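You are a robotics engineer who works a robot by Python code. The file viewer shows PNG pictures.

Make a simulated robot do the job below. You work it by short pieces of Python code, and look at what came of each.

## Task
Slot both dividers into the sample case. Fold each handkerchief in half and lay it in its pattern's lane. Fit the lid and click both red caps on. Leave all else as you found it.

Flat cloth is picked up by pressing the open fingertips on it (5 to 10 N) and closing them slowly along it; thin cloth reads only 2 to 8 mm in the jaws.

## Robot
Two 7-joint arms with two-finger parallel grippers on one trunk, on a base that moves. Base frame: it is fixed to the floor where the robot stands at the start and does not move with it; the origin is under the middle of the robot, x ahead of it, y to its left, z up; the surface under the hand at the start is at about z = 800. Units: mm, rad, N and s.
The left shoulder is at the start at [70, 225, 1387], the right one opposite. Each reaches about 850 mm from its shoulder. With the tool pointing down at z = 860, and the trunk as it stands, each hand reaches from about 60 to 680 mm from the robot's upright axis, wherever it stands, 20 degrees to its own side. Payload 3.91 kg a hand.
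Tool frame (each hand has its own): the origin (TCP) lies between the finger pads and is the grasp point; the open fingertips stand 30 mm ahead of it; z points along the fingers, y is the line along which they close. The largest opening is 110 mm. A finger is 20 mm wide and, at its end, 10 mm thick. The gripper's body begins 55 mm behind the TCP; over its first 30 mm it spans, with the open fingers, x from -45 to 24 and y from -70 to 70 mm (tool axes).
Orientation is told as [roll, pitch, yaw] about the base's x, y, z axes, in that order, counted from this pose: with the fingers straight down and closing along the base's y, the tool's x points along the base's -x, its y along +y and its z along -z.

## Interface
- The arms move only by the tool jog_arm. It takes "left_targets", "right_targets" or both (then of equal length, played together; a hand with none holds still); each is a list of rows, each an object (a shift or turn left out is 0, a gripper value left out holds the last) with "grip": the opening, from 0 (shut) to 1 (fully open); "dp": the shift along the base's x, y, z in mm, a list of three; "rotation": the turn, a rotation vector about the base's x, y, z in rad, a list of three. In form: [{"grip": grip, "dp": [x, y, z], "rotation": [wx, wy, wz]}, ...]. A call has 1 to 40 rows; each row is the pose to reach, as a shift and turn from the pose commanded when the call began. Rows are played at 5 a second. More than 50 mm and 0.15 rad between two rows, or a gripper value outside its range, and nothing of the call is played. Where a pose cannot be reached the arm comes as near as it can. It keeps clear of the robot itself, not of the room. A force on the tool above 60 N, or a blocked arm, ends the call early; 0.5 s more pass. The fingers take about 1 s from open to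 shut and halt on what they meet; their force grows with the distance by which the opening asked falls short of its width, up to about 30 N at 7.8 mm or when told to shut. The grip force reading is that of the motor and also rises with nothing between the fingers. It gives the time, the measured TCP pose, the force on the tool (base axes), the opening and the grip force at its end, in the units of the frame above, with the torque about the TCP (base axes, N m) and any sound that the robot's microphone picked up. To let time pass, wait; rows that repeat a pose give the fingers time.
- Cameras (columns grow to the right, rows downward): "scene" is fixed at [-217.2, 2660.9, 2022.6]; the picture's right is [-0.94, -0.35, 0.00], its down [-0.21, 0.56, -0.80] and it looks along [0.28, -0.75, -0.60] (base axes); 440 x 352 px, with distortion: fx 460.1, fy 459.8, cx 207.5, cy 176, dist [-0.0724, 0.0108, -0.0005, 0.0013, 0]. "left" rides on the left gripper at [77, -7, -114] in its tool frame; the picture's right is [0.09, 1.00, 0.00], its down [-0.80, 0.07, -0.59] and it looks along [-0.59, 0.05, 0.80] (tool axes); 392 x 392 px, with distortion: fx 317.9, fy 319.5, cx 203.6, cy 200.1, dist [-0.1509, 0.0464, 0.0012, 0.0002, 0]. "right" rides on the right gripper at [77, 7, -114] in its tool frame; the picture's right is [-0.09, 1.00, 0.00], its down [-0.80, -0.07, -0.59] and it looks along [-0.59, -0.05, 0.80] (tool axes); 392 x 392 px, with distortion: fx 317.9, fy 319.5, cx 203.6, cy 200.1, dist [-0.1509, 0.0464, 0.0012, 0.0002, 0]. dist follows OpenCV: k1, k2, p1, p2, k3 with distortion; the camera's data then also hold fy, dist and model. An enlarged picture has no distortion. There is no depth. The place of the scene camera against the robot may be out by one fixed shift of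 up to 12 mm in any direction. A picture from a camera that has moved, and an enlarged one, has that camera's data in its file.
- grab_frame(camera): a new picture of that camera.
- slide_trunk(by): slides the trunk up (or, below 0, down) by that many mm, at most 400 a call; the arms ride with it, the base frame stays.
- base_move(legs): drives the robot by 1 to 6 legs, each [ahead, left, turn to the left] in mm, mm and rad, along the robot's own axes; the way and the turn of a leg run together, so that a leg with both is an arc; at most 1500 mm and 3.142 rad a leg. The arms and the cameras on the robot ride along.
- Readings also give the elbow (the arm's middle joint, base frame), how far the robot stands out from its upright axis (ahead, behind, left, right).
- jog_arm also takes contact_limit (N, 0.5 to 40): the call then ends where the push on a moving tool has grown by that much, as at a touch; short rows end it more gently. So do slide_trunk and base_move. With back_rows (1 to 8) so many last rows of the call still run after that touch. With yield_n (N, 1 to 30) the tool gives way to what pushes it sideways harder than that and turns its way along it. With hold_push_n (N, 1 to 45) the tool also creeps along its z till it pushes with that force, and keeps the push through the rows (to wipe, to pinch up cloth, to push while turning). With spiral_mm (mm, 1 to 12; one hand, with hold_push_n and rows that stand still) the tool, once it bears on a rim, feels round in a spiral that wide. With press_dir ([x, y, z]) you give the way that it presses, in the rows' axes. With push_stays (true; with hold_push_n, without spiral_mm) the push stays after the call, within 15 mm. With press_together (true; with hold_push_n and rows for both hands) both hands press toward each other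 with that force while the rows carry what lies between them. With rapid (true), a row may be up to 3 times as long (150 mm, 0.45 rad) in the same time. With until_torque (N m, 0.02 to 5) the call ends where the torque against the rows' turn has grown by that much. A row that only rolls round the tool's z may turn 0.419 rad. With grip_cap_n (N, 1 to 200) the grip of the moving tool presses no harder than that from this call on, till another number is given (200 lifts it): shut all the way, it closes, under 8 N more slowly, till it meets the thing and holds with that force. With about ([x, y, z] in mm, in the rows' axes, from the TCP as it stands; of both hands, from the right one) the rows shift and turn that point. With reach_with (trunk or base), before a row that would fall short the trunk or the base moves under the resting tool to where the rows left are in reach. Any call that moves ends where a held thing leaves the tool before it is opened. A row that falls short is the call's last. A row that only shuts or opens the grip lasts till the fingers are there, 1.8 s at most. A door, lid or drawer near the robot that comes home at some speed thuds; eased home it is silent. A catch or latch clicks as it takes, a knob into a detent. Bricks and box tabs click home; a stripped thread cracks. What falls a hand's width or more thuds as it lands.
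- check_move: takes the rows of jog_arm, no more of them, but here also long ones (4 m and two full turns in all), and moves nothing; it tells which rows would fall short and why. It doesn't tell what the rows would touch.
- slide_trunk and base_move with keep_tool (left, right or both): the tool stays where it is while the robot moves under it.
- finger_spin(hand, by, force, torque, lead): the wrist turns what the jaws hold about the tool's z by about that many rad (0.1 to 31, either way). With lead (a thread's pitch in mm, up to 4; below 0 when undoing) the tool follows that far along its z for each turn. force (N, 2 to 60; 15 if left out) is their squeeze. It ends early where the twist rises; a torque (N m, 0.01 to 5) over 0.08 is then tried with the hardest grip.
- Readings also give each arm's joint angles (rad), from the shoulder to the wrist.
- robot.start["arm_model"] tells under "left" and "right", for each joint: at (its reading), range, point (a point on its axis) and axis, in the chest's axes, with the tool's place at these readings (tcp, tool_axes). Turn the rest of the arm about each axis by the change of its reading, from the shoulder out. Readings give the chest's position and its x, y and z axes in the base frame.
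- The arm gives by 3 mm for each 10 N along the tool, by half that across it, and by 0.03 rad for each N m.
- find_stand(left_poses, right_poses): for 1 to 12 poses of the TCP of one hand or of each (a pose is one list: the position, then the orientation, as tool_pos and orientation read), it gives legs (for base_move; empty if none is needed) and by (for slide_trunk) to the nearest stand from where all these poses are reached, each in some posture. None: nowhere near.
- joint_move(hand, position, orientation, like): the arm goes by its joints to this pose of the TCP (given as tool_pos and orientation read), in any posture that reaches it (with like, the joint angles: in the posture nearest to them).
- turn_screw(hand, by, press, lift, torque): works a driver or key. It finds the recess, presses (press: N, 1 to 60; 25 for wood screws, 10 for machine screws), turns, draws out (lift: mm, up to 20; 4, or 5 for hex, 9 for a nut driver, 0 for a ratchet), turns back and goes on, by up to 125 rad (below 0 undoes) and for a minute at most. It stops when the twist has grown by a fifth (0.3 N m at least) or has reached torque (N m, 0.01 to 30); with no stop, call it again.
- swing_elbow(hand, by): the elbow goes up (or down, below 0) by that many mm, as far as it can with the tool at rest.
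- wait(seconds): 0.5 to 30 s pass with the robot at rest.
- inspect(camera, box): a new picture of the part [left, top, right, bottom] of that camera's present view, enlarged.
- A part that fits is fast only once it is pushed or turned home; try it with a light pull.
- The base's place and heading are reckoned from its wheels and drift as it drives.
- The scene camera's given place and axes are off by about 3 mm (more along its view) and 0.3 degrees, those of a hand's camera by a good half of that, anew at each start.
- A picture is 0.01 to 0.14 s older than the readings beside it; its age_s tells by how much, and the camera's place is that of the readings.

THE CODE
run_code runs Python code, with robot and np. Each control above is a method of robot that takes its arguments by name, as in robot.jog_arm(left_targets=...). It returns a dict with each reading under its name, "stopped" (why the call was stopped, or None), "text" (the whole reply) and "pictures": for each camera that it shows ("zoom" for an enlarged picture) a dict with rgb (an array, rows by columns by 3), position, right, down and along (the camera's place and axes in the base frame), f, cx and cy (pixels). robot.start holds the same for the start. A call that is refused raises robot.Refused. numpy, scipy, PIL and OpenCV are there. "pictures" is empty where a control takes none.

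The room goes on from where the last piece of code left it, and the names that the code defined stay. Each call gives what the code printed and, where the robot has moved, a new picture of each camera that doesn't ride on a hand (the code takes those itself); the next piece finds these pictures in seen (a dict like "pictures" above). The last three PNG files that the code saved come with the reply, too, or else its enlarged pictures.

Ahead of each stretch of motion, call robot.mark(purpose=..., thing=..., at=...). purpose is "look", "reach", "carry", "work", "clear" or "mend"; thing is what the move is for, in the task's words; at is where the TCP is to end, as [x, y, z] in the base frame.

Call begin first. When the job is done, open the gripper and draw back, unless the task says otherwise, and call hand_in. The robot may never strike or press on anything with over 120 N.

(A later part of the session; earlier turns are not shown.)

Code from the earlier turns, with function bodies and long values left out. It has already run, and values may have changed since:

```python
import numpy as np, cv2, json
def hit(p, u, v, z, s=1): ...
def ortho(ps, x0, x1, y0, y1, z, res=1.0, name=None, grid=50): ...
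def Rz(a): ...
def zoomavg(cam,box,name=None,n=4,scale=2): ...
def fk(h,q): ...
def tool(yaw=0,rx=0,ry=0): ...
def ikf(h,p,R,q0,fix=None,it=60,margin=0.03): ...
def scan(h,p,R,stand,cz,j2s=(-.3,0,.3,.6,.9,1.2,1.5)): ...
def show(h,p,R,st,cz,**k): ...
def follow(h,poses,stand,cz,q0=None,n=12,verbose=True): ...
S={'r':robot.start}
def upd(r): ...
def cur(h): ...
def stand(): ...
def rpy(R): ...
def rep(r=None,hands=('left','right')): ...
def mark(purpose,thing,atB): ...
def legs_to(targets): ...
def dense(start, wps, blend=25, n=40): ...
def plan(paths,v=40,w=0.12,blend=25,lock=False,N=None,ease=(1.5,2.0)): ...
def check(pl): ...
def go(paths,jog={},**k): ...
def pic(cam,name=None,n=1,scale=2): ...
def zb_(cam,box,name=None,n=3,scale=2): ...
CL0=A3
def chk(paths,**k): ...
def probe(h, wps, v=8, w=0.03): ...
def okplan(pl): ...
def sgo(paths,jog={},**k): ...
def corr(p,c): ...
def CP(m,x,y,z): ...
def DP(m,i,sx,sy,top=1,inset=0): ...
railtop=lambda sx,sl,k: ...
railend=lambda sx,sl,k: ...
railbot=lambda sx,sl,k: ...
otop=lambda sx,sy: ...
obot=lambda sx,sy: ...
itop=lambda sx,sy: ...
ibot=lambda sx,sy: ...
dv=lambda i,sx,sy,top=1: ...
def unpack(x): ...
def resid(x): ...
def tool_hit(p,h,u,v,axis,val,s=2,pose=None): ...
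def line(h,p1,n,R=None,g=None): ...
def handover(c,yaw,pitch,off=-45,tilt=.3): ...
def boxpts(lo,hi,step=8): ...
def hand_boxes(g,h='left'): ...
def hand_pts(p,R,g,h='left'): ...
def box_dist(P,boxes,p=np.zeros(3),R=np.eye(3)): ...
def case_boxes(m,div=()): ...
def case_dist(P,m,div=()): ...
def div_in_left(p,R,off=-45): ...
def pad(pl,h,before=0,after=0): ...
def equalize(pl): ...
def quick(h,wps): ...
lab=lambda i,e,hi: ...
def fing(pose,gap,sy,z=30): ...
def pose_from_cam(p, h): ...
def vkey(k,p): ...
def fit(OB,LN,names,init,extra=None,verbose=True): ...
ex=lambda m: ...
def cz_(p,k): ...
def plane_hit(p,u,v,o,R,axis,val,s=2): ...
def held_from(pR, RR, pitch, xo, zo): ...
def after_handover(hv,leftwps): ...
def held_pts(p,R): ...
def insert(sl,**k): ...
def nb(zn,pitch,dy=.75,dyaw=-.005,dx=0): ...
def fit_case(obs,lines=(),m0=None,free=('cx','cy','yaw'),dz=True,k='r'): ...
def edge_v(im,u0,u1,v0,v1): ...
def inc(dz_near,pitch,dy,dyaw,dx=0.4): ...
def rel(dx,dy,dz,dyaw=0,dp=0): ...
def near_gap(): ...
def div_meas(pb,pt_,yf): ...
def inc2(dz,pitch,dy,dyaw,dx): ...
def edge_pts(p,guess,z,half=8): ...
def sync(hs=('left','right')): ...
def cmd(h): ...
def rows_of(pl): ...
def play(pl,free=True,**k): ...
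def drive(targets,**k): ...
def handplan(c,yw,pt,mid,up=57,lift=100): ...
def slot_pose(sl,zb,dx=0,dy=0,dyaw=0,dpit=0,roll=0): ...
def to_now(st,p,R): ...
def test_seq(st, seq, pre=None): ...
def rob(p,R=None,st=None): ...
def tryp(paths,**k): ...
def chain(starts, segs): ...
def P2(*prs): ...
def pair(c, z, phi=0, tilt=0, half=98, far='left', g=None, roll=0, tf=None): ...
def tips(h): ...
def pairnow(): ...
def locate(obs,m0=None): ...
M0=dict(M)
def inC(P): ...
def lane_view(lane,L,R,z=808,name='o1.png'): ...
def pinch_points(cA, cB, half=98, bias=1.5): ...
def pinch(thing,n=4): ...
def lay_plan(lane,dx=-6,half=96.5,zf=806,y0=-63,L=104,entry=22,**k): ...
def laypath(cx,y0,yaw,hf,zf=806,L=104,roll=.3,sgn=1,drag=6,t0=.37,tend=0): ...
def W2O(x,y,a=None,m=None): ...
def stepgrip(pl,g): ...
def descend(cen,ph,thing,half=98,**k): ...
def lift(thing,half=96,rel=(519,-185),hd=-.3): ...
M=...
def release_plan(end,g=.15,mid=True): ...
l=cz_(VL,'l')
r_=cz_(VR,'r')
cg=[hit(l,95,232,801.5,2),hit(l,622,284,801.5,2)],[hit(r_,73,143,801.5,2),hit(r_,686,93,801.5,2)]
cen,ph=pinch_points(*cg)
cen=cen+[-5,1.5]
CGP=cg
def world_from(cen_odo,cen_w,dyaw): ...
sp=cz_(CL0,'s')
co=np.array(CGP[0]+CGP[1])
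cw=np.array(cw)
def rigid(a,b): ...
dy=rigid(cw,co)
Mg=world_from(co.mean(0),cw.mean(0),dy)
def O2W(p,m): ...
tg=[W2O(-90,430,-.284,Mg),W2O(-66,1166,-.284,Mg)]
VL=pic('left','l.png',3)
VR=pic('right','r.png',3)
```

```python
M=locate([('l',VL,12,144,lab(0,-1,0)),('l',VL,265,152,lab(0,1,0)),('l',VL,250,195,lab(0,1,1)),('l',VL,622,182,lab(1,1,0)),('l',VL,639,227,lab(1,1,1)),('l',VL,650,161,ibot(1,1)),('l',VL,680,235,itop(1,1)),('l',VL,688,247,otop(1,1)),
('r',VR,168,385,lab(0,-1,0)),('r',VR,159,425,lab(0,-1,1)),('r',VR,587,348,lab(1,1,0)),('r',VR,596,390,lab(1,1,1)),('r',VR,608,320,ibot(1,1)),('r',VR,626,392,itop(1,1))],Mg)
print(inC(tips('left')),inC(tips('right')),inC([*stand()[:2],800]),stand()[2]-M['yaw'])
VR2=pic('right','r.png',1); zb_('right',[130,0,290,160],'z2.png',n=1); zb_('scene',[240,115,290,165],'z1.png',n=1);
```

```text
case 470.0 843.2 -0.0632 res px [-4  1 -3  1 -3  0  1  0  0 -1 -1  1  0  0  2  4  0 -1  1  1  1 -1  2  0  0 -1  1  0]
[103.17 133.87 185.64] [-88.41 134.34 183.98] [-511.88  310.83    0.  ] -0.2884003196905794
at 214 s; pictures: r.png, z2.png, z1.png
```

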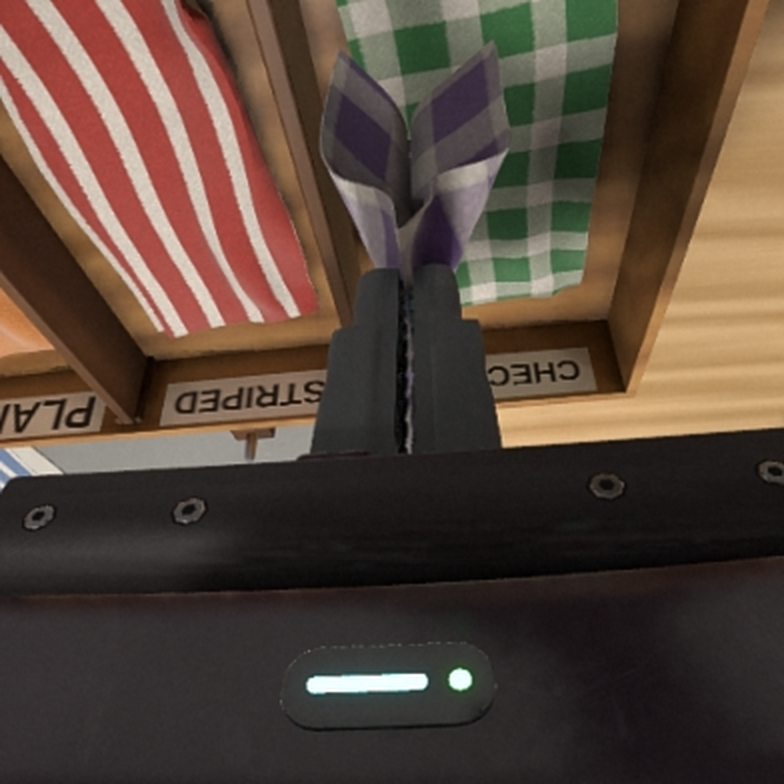

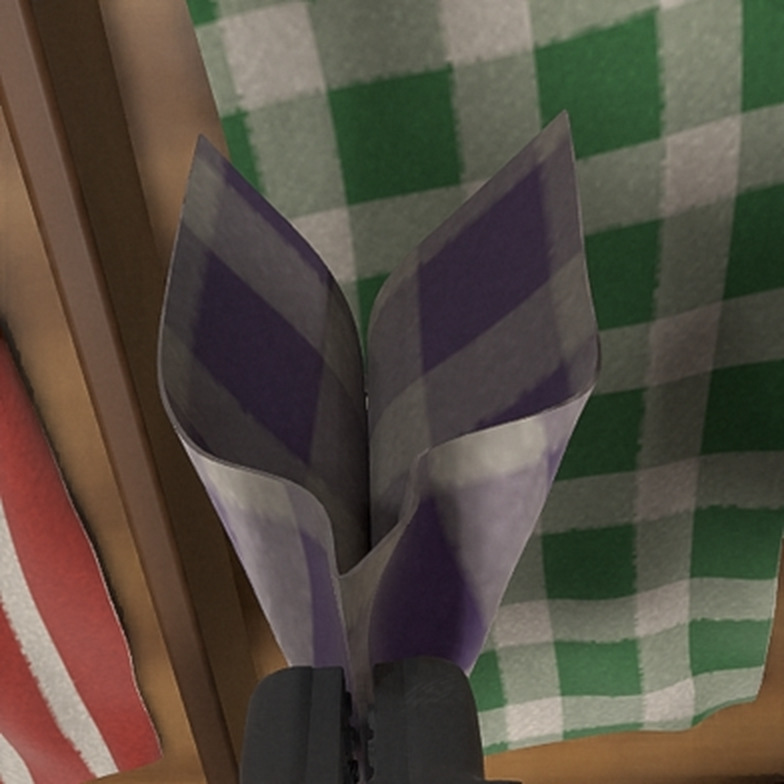

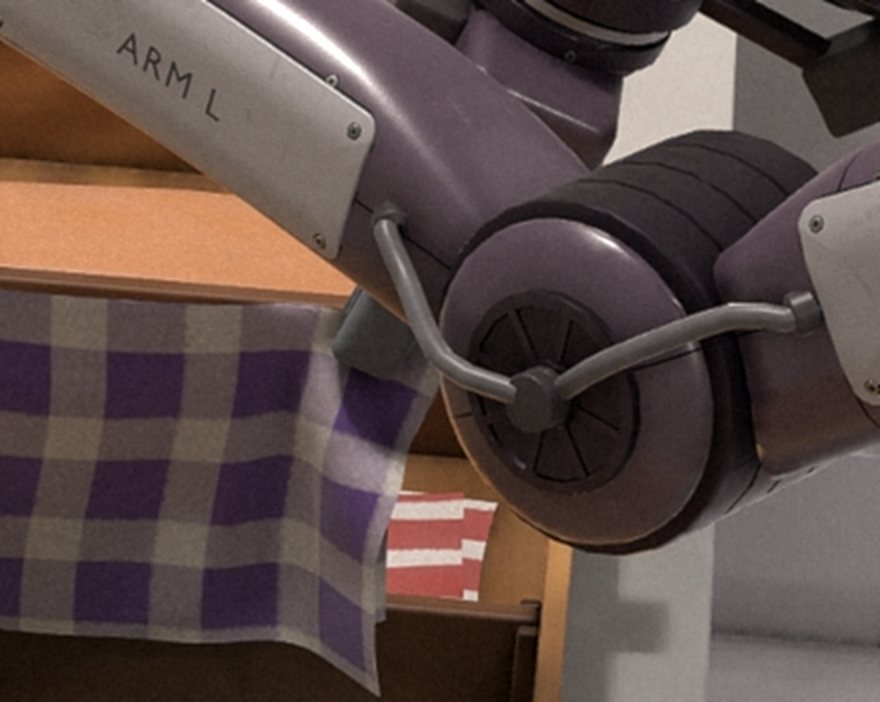

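```python
import inspect as _i
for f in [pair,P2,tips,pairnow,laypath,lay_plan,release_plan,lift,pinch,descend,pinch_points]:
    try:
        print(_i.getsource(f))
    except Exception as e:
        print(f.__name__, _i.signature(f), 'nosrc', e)
print(M)
```

```text
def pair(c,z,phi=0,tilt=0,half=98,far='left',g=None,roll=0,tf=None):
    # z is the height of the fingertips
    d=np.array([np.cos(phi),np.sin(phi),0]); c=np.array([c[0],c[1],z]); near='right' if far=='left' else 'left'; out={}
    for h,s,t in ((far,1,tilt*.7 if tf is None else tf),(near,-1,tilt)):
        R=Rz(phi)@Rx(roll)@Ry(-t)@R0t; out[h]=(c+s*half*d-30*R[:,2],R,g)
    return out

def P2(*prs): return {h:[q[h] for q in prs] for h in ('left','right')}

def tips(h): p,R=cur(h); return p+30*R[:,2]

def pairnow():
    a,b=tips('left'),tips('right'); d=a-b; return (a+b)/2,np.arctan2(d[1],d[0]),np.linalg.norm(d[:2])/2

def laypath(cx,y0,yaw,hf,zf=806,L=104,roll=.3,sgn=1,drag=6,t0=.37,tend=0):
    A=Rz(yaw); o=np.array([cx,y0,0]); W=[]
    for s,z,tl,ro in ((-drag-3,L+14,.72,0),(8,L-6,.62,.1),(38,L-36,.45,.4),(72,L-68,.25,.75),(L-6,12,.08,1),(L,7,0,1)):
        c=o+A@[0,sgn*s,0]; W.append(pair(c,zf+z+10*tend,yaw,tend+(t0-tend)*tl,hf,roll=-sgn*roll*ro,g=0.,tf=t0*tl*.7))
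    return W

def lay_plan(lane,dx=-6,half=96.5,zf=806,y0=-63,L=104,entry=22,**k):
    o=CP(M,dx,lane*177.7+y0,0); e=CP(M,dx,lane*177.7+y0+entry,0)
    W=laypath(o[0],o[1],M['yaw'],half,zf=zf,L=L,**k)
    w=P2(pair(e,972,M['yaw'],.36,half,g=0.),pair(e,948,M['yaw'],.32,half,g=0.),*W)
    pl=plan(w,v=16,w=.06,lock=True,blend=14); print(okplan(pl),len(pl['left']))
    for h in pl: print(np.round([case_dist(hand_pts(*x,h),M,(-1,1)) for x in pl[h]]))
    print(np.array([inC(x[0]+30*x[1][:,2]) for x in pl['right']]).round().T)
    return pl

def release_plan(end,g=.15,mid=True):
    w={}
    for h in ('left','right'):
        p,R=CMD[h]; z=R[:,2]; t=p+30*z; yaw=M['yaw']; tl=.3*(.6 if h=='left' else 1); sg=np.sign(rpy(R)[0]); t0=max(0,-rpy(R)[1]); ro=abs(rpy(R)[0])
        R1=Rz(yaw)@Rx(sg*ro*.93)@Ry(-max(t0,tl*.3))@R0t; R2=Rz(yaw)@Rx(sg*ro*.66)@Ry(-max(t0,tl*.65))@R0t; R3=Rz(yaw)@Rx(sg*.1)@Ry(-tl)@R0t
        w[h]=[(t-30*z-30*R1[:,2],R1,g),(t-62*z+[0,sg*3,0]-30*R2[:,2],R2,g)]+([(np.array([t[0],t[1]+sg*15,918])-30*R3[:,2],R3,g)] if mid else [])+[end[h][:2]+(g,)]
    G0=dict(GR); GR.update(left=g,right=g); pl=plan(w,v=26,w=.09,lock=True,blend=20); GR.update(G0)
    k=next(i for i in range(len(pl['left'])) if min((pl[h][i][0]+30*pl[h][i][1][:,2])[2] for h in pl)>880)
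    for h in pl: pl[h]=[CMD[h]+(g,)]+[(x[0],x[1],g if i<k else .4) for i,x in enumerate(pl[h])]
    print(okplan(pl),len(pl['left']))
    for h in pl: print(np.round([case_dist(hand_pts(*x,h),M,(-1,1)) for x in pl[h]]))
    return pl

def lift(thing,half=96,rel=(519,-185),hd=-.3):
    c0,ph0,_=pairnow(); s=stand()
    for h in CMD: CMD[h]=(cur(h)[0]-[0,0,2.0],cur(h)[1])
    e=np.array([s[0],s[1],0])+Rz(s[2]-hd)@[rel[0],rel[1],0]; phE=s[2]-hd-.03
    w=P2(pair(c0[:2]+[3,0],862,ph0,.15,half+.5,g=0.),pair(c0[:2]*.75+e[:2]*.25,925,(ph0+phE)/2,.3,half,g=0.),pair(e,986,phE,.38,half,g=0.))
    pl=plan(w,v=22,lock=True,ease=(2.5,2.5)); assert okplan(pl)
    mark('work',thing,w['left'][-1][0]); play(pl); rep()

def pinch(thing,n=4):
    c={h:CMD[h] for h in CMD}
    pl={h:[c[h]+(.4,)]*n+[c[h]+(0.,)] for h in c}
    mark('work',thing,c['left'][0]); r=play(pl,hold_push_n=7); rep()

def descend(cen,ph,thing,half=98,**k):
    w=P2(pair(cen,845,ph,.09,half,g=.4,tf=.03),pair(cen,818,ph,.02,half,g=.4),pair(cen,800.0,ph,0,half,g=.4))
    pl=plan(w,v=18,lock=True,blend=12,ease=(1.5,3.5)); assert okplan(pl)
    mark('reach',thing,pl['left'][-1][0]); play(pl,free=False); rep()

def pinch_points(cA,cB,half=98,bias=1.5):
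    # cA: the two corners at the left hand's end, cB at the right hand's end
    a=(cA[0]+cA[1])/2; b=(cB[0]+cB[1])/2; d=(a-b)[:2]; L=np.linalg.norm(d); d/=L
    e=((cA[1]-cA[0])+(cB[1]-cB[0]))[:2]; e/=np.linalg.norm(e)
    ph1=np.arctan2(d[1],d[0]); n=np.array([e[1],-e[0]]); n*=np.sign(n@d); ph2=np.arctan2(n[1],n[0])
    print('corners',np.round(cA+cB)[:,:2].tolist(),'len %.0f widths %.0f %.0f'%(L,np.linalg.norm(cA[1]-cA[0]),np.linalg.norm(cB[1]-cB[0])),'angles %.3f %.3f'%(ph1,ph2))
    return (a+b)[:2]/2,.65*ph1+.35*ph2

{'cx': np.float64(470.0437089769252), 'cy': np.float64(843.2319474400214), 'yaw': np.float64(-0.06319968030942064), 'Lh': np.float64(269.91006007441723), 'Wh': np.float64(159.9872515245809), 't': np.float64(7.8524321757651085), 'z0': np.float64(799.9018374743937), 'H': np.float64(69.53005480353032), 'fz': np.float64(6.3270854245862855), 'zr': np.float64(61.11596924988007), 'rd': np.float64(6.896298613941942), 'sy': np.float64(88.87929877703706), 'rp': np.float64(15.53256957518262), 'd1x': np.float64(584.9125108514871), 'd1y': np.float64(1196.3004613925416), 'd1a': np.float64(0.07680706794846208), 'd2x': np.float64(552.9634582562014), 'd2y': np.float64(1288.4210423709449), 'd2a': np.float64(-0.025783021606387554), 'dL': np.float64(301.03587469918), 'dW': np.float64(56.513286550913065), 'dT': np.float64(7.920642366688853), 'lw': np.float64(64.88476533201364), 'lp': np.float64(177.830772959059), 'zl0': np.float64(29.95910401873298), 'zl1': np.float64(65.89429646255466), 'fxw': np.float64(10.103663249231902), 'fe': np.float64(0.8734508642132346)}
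at 214 s; pictures: none, as the robot has not moved
```

```python
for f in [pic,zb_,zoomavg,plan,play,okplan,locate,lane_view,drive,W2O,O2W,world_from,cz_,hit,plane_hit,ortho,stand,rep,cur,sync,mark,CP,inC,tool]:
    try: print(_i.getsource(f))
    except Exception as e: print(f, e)
PL=pic('left','pl',3); PR=pic('right','pr',3); PS=pic('scene','ps',3)
```

```text
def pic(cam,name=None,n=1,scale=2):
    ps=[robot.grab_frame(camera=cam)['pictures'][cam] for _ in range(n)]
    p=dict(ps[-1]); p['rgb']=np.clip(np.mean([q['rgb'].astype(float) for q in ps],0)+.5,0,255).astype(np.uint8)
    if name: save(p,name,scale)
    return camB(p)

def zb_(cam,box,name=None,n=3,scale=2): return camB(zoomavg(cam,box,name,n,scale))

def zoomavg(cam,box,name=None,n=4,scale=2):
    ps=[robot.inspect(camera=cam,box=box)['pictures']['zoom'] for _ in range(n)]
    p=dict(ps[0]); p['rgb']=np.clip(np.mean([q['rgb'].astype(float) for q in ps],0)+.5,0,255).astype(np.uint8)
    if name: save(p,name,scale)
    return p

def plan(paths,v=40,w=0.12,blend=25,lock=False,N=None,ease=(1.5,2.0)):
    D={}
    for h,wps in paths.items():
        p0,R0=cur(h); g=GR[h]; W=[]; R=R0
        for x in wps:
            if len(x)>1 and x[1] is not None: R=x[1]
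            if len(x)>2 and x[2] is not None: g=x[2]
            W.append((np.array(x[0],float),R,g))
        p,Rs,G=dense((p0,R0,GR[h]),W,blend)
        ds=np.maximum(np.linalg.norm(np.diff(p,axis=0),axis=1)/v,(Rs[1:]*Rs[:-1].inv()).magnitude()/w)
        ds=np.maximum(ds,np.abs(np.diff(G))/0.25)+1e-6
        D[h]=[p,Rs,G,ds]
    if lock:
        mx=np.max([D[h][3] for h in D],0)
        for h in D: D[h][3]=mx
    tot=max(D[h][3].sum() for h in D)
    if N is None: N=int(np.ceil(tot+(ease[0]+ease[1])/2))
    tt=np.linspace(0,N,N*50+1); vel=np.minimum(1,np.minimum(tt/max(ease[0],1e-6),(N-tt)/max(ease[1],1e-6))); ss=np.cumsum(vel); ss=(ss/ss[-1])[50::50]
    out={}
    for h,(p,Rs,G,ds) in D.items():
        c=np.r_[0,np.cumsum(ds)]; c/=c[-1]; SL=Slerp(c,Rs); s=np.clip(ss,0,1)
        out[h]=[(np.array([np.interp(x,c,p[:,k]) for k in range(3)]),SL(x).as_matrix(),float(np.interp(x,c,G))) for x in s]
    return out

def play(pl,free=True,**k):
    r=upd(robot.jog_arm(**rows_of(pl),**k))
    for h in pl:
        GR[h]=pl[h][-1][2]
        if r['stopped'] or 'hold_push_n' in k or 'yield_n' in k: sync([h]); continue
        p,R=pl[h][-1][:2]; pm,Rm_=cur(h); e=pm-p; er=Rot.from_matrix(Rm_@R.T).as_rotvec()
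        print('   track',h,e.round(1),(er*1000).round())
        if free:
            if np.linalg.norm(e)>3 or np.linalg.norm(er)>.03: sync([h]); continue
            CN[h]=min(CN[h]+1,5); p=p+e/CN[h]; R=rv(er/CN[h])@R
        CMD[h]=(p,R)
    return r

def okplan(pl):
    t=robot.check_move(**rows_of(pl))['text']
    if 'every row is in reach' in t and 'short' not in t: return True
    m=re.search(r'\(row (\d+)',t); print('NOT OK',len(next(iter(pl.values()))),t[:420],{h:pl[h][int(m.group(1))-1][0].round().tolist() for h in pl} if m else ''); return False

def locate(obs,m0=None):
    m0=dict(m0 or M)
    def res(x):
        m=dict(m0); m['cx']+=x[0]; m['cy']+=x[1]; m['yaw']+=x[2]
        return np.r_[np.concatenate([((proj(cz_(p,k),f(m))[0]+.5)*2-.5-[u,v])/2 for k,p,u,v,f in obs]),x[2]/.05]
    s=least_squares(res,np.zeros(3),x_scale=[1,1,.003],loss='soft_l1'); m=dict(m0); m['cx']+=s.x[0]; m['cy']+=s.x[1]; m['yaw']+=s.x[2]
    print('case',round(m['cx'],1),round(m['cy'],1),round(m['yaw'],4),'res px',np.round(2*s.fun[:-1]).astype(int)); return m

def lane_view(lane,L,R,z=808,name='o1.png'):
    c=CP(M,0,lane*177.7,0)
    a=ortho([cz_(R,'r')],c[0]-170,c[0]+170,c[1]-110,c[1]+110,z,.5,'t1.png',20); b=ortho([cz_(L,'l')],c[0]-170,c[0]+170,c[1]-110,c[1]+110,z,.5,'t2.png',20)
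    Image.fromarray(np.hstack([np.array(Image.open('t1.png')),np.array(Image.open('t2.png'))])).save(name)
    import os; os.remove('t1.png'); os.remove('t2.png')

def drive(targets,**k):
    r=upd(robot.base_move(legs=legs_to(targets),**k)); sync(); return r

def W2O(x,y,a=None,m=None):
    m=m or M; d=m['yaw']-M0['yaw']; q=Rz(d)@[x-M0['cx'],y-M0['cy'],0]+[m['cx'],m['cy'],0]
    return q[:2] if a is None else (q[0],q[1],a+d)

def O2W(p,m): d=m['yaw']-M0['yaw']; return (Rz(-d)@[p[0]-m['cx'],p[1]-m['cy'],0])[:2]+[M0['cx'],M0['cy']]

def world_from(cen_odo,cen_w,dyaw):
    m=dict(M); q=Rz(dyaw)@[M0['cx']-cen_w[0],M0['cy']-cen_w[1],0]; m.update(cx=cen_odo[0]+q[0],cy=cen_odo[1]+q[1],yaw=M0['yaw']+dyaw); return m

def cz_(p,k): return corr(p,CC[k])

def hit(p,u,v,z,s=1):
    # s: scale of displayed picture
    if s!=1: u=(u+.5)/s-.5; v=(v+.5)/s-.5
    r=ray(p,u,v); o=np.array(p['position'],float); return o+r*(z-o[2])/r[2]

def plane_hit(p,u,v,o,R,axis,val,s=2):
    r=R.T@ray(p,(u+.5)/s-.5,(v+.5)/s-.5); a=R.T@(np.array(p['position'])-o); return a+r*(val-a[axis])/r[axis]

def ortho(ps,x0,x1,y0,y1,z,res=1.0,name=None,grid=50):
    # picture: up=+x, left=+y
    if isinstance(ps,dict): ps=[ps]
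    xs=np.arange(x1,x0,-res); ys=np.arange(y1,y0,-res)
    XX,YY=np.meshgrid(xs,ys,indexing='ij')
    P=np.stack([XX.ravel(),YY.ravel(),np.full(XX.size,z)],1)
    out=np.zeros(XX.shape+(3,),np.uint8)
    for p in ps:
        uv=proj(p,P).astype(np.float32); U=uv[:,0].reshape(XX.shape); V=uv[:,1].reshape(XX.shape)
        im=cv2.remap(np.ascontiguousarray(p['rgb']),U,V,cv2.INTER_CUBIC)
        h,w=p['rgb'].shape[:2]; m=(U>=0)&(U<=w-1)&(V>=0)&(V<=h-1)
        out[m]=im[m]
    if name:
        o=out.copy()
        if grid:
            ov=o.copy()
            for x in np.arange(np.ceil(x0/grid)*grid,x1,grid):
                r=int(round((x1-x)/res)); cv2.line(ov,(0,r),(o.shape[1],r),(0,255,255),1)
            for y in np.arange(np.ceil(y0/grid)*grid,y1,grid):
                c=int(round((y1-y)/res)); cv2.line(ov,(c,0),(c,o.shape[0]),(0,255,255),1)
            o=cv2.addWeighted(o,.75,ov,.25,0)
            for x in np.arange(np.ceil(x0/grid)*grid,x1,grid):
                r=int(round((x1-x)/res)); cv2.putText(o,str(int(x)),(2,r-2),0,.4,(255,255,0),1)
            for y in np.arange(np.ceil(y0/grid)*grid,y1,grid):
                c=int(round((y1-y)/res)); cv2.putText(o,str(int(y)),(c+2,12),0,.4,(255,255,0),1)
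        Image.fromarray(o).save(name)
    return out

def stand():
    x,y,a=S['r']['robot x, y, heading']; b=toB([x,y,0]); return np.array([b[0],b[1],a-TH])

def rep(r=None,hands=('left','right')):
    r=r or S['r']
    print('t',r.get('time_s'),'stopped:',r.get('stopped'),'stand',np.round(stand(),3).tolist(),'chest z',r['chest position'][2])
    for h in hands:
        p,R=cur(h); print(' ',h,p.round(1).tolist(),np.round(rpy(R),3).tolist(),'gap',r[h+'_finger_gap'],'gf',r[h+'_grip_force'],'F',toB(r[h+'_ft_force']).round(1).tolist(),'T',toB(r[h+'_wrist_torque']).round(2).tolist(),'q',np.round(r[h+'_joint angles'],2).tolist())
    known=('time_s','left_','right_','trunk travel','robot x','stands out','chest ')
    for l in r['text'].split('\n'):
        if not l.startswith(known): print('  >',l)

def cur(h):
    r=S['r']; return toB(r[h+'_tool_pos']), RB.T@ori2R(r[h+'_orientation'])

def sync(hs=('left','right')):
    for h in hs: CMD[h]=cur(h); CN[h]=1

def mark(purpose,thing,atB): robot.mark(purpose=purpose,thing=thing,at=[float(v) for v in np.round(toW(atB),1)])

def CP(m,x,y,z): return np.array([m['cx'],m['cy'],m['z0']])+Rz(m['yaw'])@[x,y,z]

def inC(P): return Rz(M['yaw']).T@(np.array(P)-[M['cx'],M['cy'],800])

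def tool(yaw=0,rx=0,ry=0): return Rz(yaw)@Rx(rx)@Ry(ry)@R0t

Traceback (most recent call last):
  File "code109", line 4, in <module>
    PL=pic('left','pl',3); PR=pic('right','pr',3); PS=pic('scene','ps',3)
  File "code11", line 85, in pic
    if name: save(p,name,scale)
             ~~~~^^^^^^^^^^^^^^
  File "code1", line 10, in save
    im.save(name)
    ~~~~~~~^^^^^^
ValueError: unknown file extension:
at 214 s; pictures: none, as the robot has not moved
```

```python
PS=pic('scene','ps.png',3); PL=pic('left','pl.png',3); PR=pic('right','pr.png',3); rep()
```

```text
t 211.5 stopped: None stand [-21.178, 1185.774, -0.352] chest z 1328.0
  left [573.7, 970.9, 1014.6] [0.002, -0.264, -0.078] gap 1.8 gf 30.0 F [-0.4, 2.0, 1.3] T [-0.36, 0.0, -0.09] q [0.85, -0.19, -0.31, 0.95, -1.02, -1.62, 1.64]
  right [379.3, 983.7, 1011.9] [0.004, -0.375, -0.087] gap 1.9 gf 28.8 F [-0.9, 2.5, -3.1] T [-0.42, -0.36, -0.2] q [0.02, 0.04, -0.45, 2.09, -0.17, -1.73, 0.36]
  > stops so far: 1
at 214 s; pictures: ps.png, pl.png, pr.png
```

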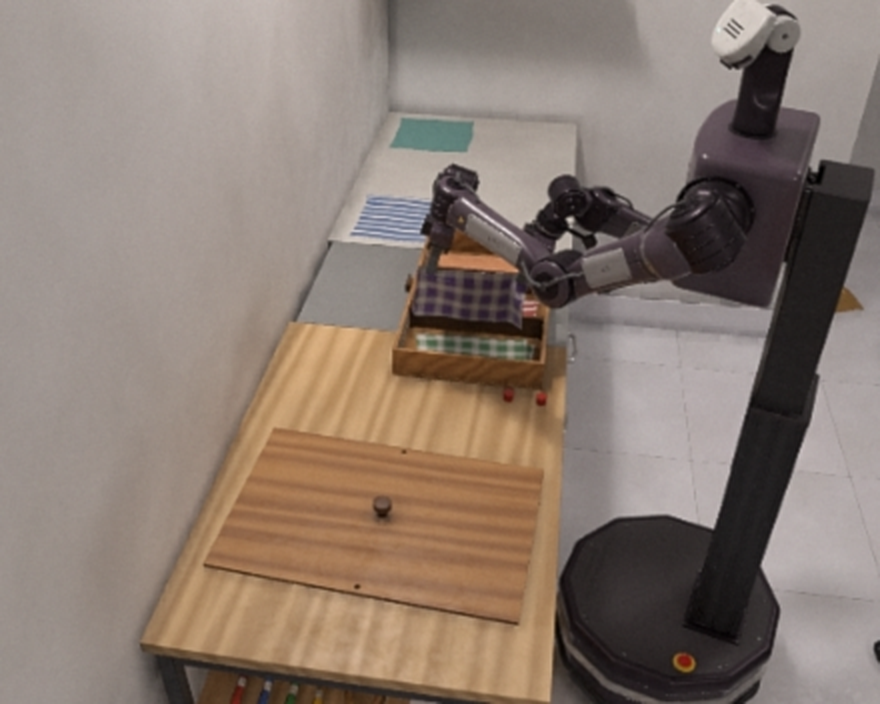

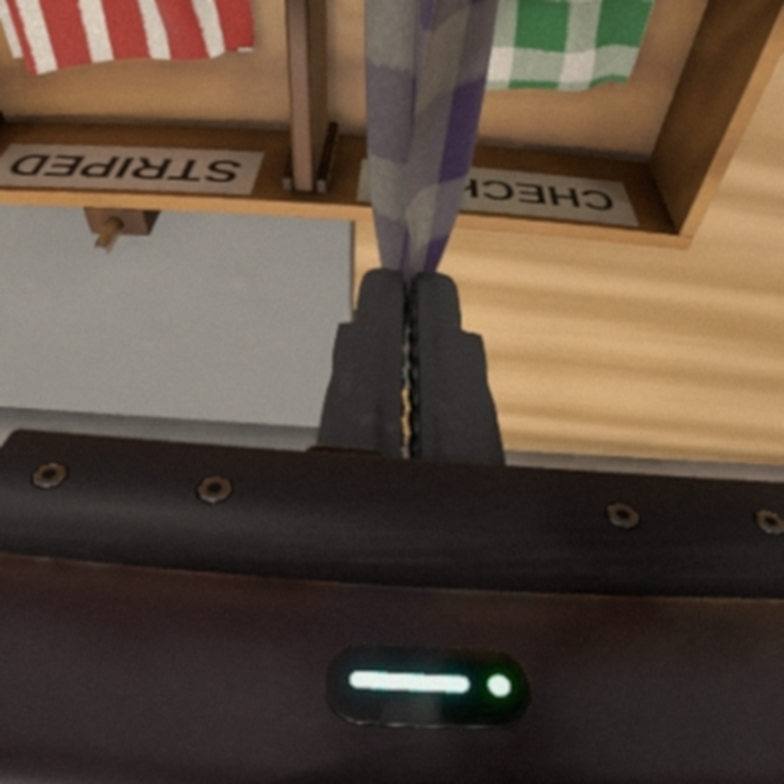

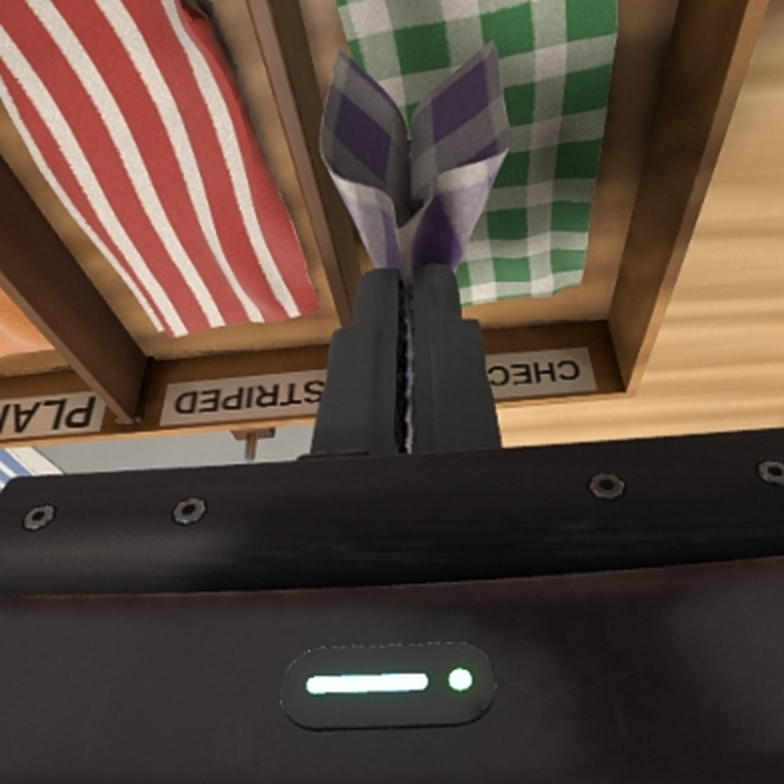

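```python
print([l for l in S['r']['text'].split('\n') if l.startswith('trunk')])
yaw=M['yaw']
for z in (960,945,930,915):
    for t in (.3,.24,.18,.12,.06,0):
        e=CP(M,-7,177.7-45,0)
        w=P2(pair(e,972,yaw,.36,97,g=0.),pair(e,z,yaw,t,97,g=0.))
        pl=plan(w,v=16,w=.06,lock=True,blend=14)
        tt=robot.check_move(**rows_of(pl))['text']
        ok='every row is in reach' in tt and 'short' not in tt
        if not ok: print(z,'fails at',t, tt[:200]); break
    else: print(z,'all ok')
# corners
pr=cz_(PR,'r')
for z in (868,872,878):
    print(z,inC(hit(pr,340,52,z,2)).round(),inC(hit(pr,493,42,z,2)).round())
```

```text
['trunk travel left (down, up): [-823.0, 117.0]']
960 fails at 0.24 right hand would fall short: row 3, 4, 5 (row 3: the arm would meet the robot's body; short by 5.0 mm and 0.052 rad; another posture of the arm reaches the last pose; with reach_with the robot looks f
945 fails at 0.18 right hand would fall short: row 3, 4, 5, 6 (row 3: the arm would meet the robot's body; short by 6.0 mm and 0.052 rad; another posture of the arm reaches the last pose; with reach_with the robot look
930 fails at 0.18 right hand would fall short: row 5, 6 (row 5: the arm would meet the robot's body; short by 9.0 mm and 0.035 rad; another posture of the arm reaches the last pose; with reach_with the robot looks for 
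915 fails at 0.12 right hand would fall short: row 5, 6, 7 (row 5: the arm would meet the robot's body; short by 14.0 mm and 0.052 rad; another posture of the arm reaches the last pose; with reach_with the robot looks 
868 [-98. 115.  68.] [-95. 170.  68.]
872 [-100.  115.   72.] [-97. 170.  72.]
878 [-103.  116.   78.] [-100.  169.   78.]
at 214 s; pictures: scene
```

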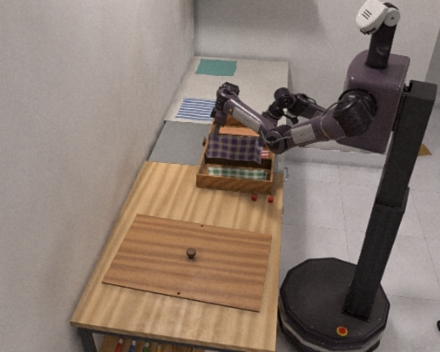

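```python
def lay_plan2(lane,dx,half,zf,y0,sgn,entry=22,L=104,tops=((972,.34),(948,.26)),tf=None,show=True,**k):
    o=CP(M,dx,lane*177.7+y0,0); e=CP(M,dx,lane*177.7+y0+sgn*entry,0)
    W=laypath(o[0],o[1],M['yaw'],half,zf=zf,L=L,sgn=sgn,**k)
    w=P2(*[pair(e,z,M['yaw'],t,half,g=0.) for z,t in tops],*W)
    pl=plan(w,v=16,w=.06,lock=True,blend=14); ok=okplan(pl); print(ok,len(pl['left']))
    if show:
        for h in pl: print(np.round([case_dist(hand_pts(*x,h),M,(-1,1)) for x in pl[h]]))
        print(np.array([inC(x[0]+30*x[1][:,2]) for x in pl['right']]).round().T)
    return pl
for ro in (.25,.15,0):
    for t0 in (.37,.3):
        print(ro,t0); _=lay_plan2(1,-7,97.5,815,60,-1,roll=ro,drag=4,t0=t0,tend=.1,show=False)
print('plus')
for t0 in (.37,.3,.25):
    _=lay_plan2(1,-7,97.5,815,-58,1,roll=.25,drag=4,t0=t0,tend=.1,show=False)
```

```text
0.25 0.37
NOT OK 20 left hand would fall short: row 17, 18, 19, 20 (row 17: the arm is stretched; short by 4.0 mm and 0.0 rad; the last pose is in reach with the trunk moved by -150.0 mm; with reach_with the robot looks for a place from which the rows are in reach)
right hand would fall short: row 16, 17, 18, 19, 20 (row 16: the arm would meet the robot's body; short by 4.0 mm and 0.0 rad; another posture of the arm reaches the last pos {'left': [568.0, 988.0, 873.0], 'right': [371.0, 1000.0, 872.0]}
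False 20
0.25 0.3
NOT OK 20 left hand would fall short: row 17, 18, 19, 20 (row 17: the arm is stretched; short by 5.0 mm and 0.017 rad; the last pose is in reach with the trunk moved by -150.0 mm; with reach_with the robot looks for a place from which the rows are in reach)
right hand would fall short: row 16, 17, 18, 19, 20 (row 16: the arm would meet the robot's body; short by 7.0 mm and 0.017 rad; another posture of the arm reaches the last {'left': [569.0, 987.0, 873.0], 'right': [371.0, 1000.0, 872.0]}
False 20
0.15 0.37
NOT OK 20 left hand would fall short: row 18, 19, 20 (row 18: the arm is stretched; short by 7.0 mm and 0.017 rad; the last pose is in reach with the trunk moved by -100.0 mm; with reach_with the robot looks for a place from which the rows are in reach) {'left': [568.0, 978.0, 863.0], 'right': [371.0, 991.0, 863.0]}
False 20
0.15 0.3
NOT OK 20 left hand would fall short: row 18, 19, 20 (row 18: the arm is stretched; short by 8.0 mm and 0.017 rad; the last pose is in reach with the trunk moved by -100.0 mm; with reach_with the robot looks for a place from which the rows are in reach) {'left': [569.0, 978.0, 863.0], 'right': [371.0, 991.0, 863.0]}
False 20
0 0.37
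True 20
0 0.3
True 20
plus
True 17
True 17
NOT OK 17 right hand would fall short: row 5 (row 5: the arm would meet the robot's body; short by 14.0 mm and 0.017 rad; another posture of the arm reaches the last pose; with reach_with the robot looks for a place from which the rows are in reach) {'left': [564.0, 958.0, 967.0], 'right': [367.0, 971.0, 966.0]}
False 17
at 214 s; pictures: scene
```

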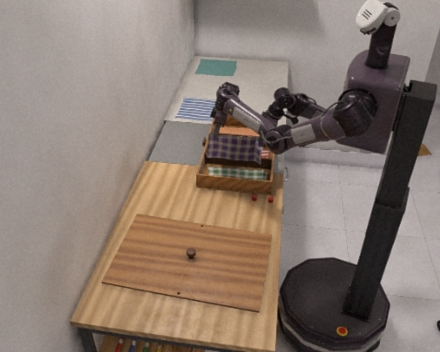

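```python
yaw=M['yaw']; e=CP(M,-7,177.7-50,0); e2=CP(M,-7,177.7-62,0)
w=P2(pair(e,966,yaw,.32,97.5,g=0.,tf=.16),pair(e2,938,yaw,.235,97.8,g=0.,tf=.06))
pl=plan(w,v=16,w=.06,lock=True,blend=14); 
if okplan(pl):
    mark('carry','purple checked handkerchief',pl['left'][-1][0]); play(pl); rep()
    PS=zb_('scene',[185,110,305,206],'ps.png'); PL=pic('left','pl.png',3); PR=pic('right','pr.png',3)
    print(inC(tips('left')).round(1),inC(tips('right')).round(1))
```

```text
NOT OK 6 right hand would fall short: row 5, 6 (row 5: the arm would meet the robot's body; short by 10.0 mm and 0.035 rad; another posture of the arm reaches the last pose; with reach_with the robot looks for a place from which the rows are in reach) {'left': [566.0, 954.0, 971.0], 'right': [366.0, 967.0, 970.0]}
at 214 s; pictures: scene
```

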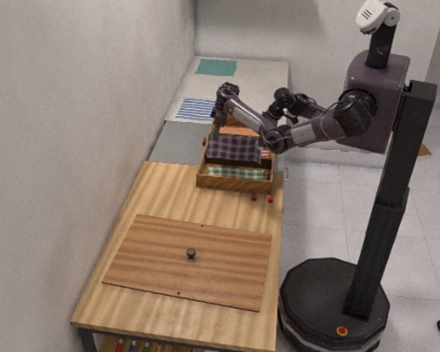

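```python
w=P2(pair(e,966,yaw,.33,97.5,g=0.,tf=.16),pair(e2,937,yaw,.262,97.8,g=0.,tf=.06))
pl=plan(w,v=16,w=.06,lock=True,blend=14); 
if okplan(pl):
    mark('carry','purple checked handkerchief',pl['left'][-1][0]); play(pl); rep()
    PS=zb_('scene',[185,110,305,206],'ps.png'); PL=pic('left','pl.png',3); PR=pic('right','pr.png',3)
    print(inC(tips('left')).round(1),inC(tips('right')).round(1))
```

```text
track left [-0.2  1.7  0.1] [-5. -1.  0.]
   track right [-0.7  1.8  0.6] [-3. -3. -0.]
t 216.4 stopped: None stand [-21.04, 1185.95, -0.352] chest z 1328.4
  left [565.9, 954.8, 967.0] [-0.005, -0.061, -0.063] gap 1.8 gf 30.4 F [-1.1, 1.5, 1.5] T [-0.27, -0.04, 0.03] q [0.98, -0.24, -0.27, 0.58, -0.87, -1.49, 1.51]
  right [364.3, 967.6, 966.6] [-0.003, -0.265, -0.063] gap 1.9 gf 28.8 F [0.1, 2.3, -1.2] T [-0.29, -0.29, 0.03] q [-0.05, -0.05, -0.29, 2.01, -0.45, -1.72, 0.42]
  > left joints allow a turn about the tool's z of: [4.712, -1.222]
  > right joints allow a turn about the tool's z of: [3.665, 0.0]
  > stops so far: 1
[ 90.5 117.2 137.1] [-105.6  117.4  137.6]
at 217 s; pictures: scene, ps.png, pl.png, pr.png
```

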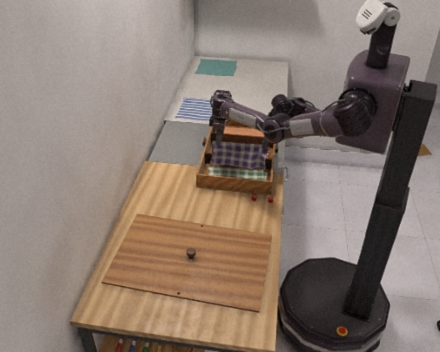

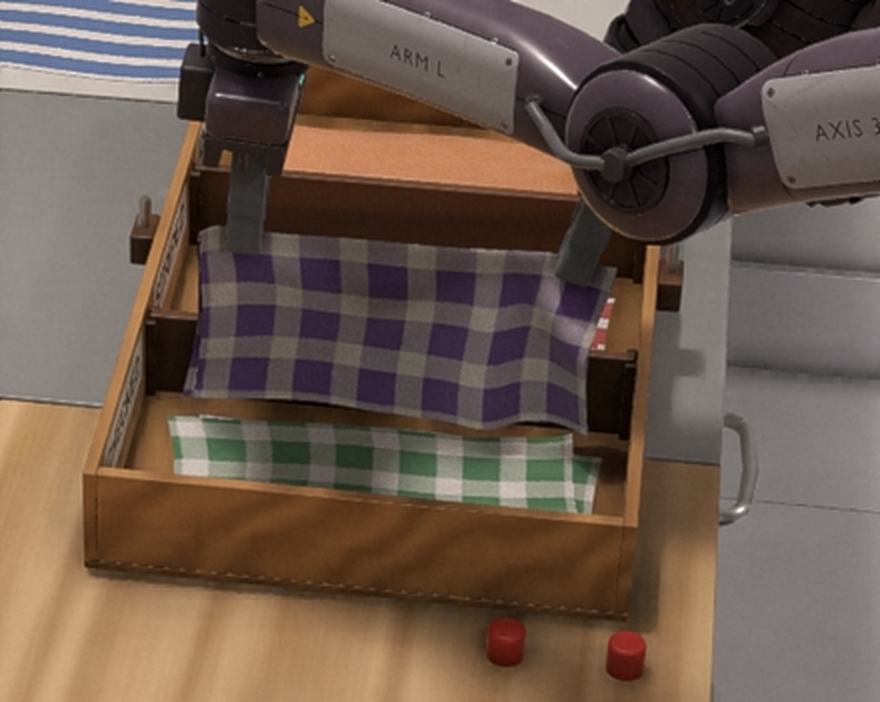

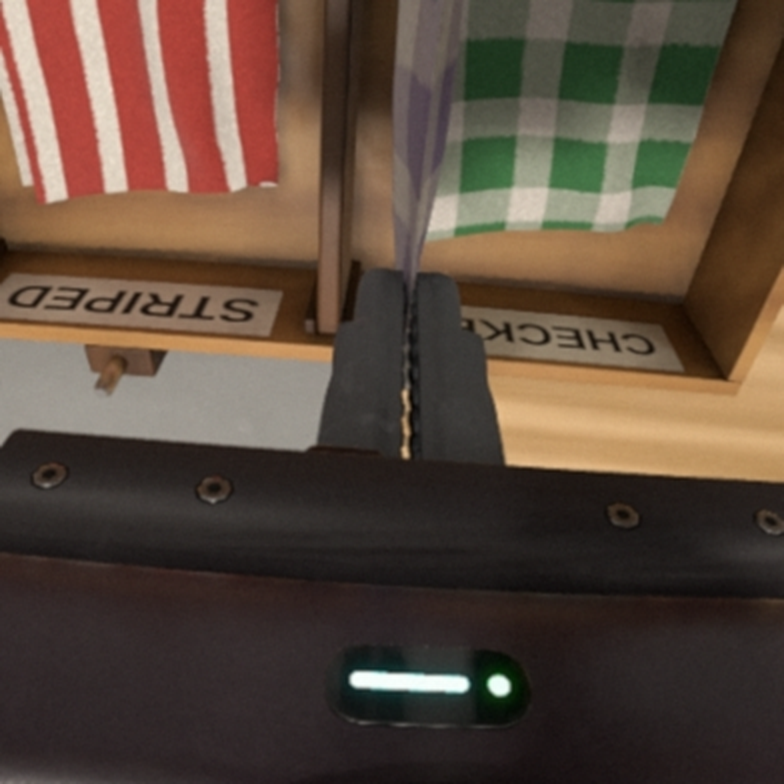

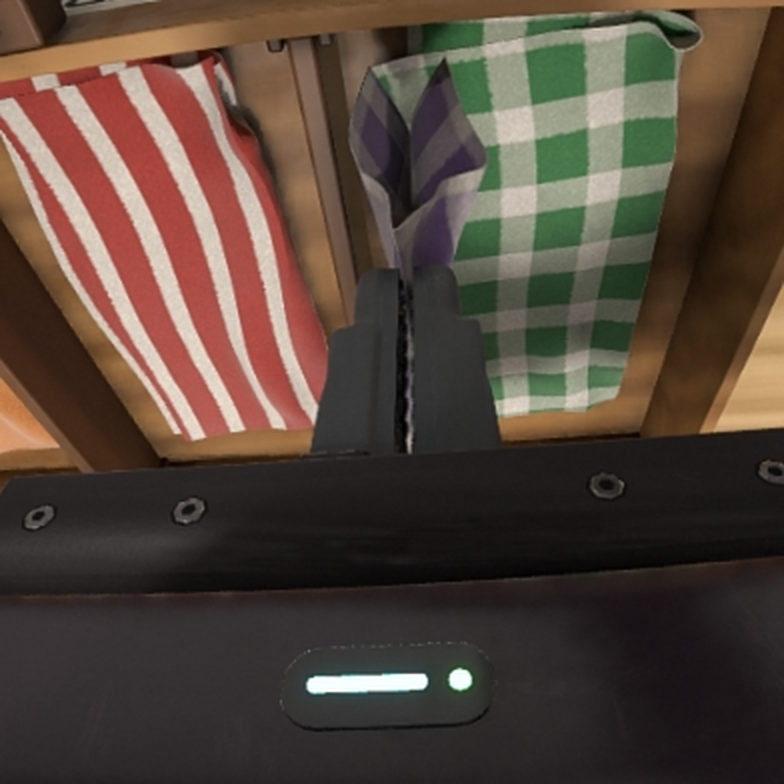

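```python
o=CP(M,-7,177.7-57,0)
W=laypath(o[0],o[1],M['yaw'],97.5,zf=817,L=104,roll=.25,drag=0,t0=.3,tend=.06)
pl=plan(P2(*W[1:]),v=16,w=.06,lock=True,blend=14); ok=okplan(pl)
for h in pl: print(np.round([case_dist(hand_pts(*x,h),M,(-1,1)) for x in pl[h]]))
print(np.array([inC(x[0]+30*x[1][:,2]) for x in pl['right']]).round().T)
if ok and min(case_dist(hand_pts(*x,h),M,(-1,1)) for h in pl for x in pl[h])>6:
    mark('carry','purple checked handkerchief',pl['left'][-1][0]); play(pl); rep()
    PS=zb_('scene',[185,110,305,206],'ps.png'); PL=pic('left','pl.png',3); PR=pic('right','pr.png',3)
```

```text
[68. 58. 52. 51. 54. 52. 52. 46. 36. 25. 15. 11.]
[67. 57. 51. 45. 40. 38. 36. 35. 34. 25. 15. 11.]
[[-105. -105. -105. -104. -104. -104. -104. -104. -104. -105. -104. -105.]
 [ 120.  127.  136.  147.  158.  169.  180.  191.  202.  213.  222.  225.]
 [ 133.  120.  108.   97.   86.   76.   66.   55.   45.   35.   27.   25.]]
   track left [0.7 1.1 0.2] [4. 2. 1.]
   track right [0.1 1.6 0.1] [0. 0. 2.]
t 220.1 stopped: None stand [-21.04, 1185.95, -0.352] chest z 1328.4
  left [575.7, 1070.3, 853.9] [-0.246, 0.002, -0.063] gap 1.8 gf 30.1 F [-2.1, 1.3, 0.7] T [-0.35, -0.41, 0.09] q [0.68, 0.03, -0.16, 0.78, -1.02, -1.16, 1.41]
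  right [378.7, 1083.2, 853.7] [-0.25, -0.058, -0.047] gap 1.8 gf 27.6 F [-0.9, 0.2, -3.3] T [-0.34, -0.51, 0.13] q [0.28, -0.02, -0.88, 1.42, -0.3, -1.71, 0.85]
  > left joints allow a turn about the tool's z of: [6.109, -2.094]
  > right joints allow a turn about the tool's z of: [3.491, -0.524]
  > stops so far: 1
at 220 s; pictures: scene, ps.png, pl.png, pr.png
```

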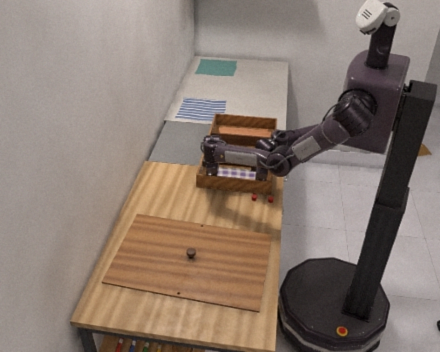

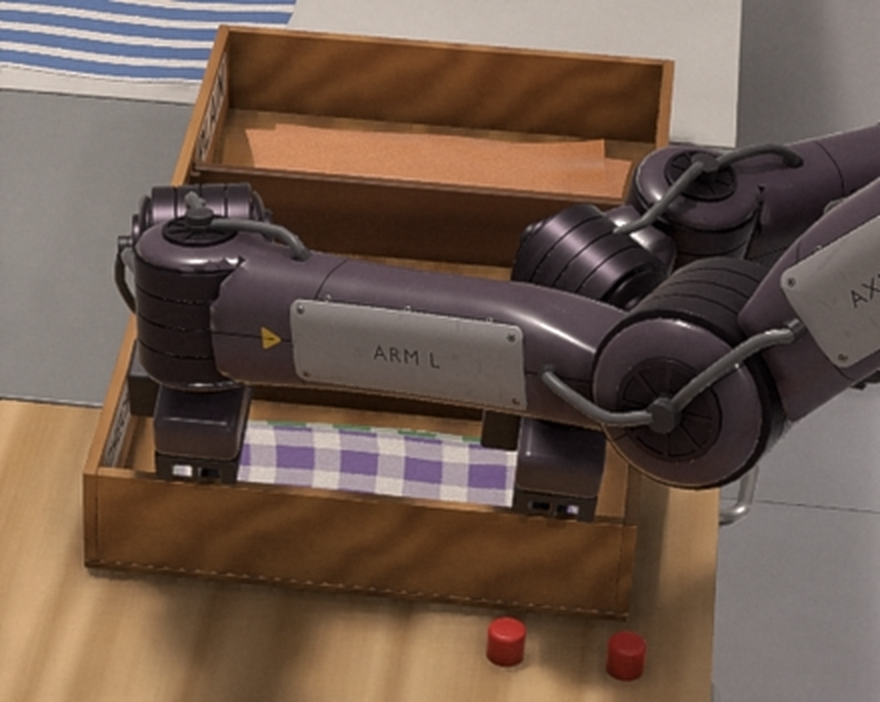

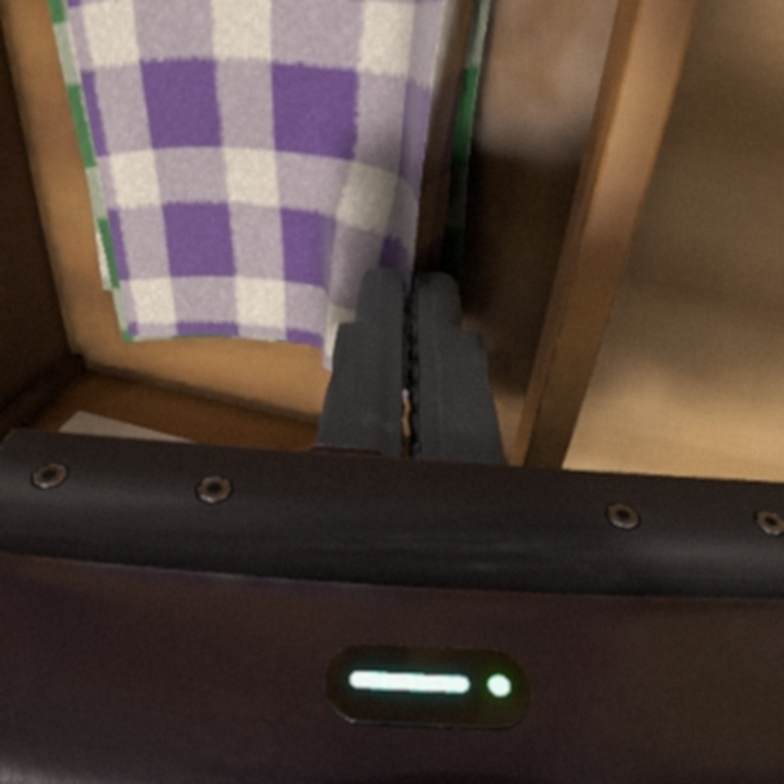

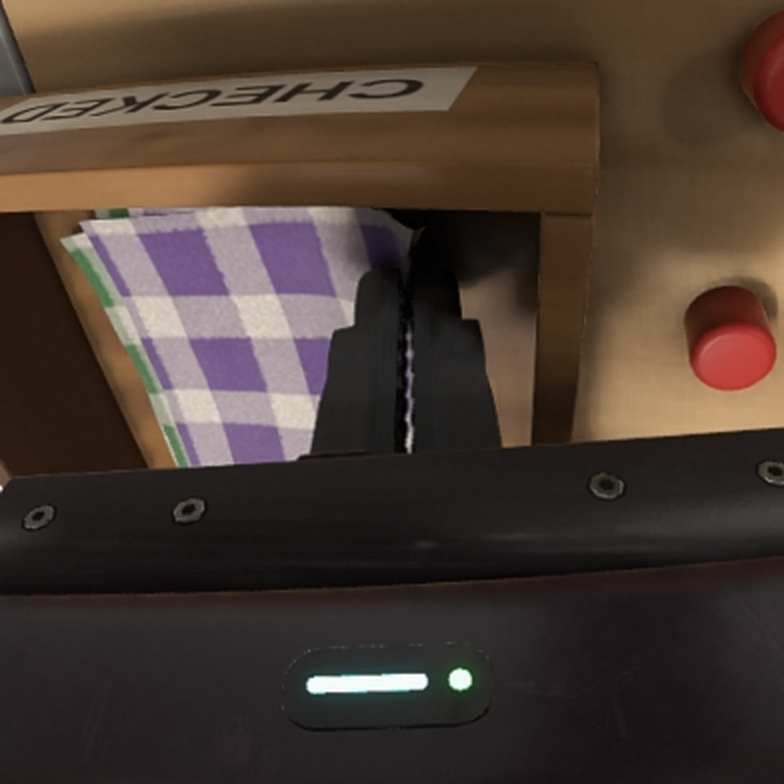

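```python
print([l for l in S['r']['text'].split('\n') if l.startswith(('stands','left_elbow','right_elbow'))])
Z=zb_('scene',[180,40,310,144],'z1.png',4)
zs=cz_(Z,'s')
ortho([zs],230,910,-340,620,800,1.0,'o1.png',50)
```

```text
['left_elbow: [43.0, 1346.0, 1107.0]', 'right_elbow: [-127.0, 933.0, 1045.0]', 'stands out: [640.0, 260.0, 290.0, 290.0]']
at 220 s; pictures: z1.png, o1.png
```

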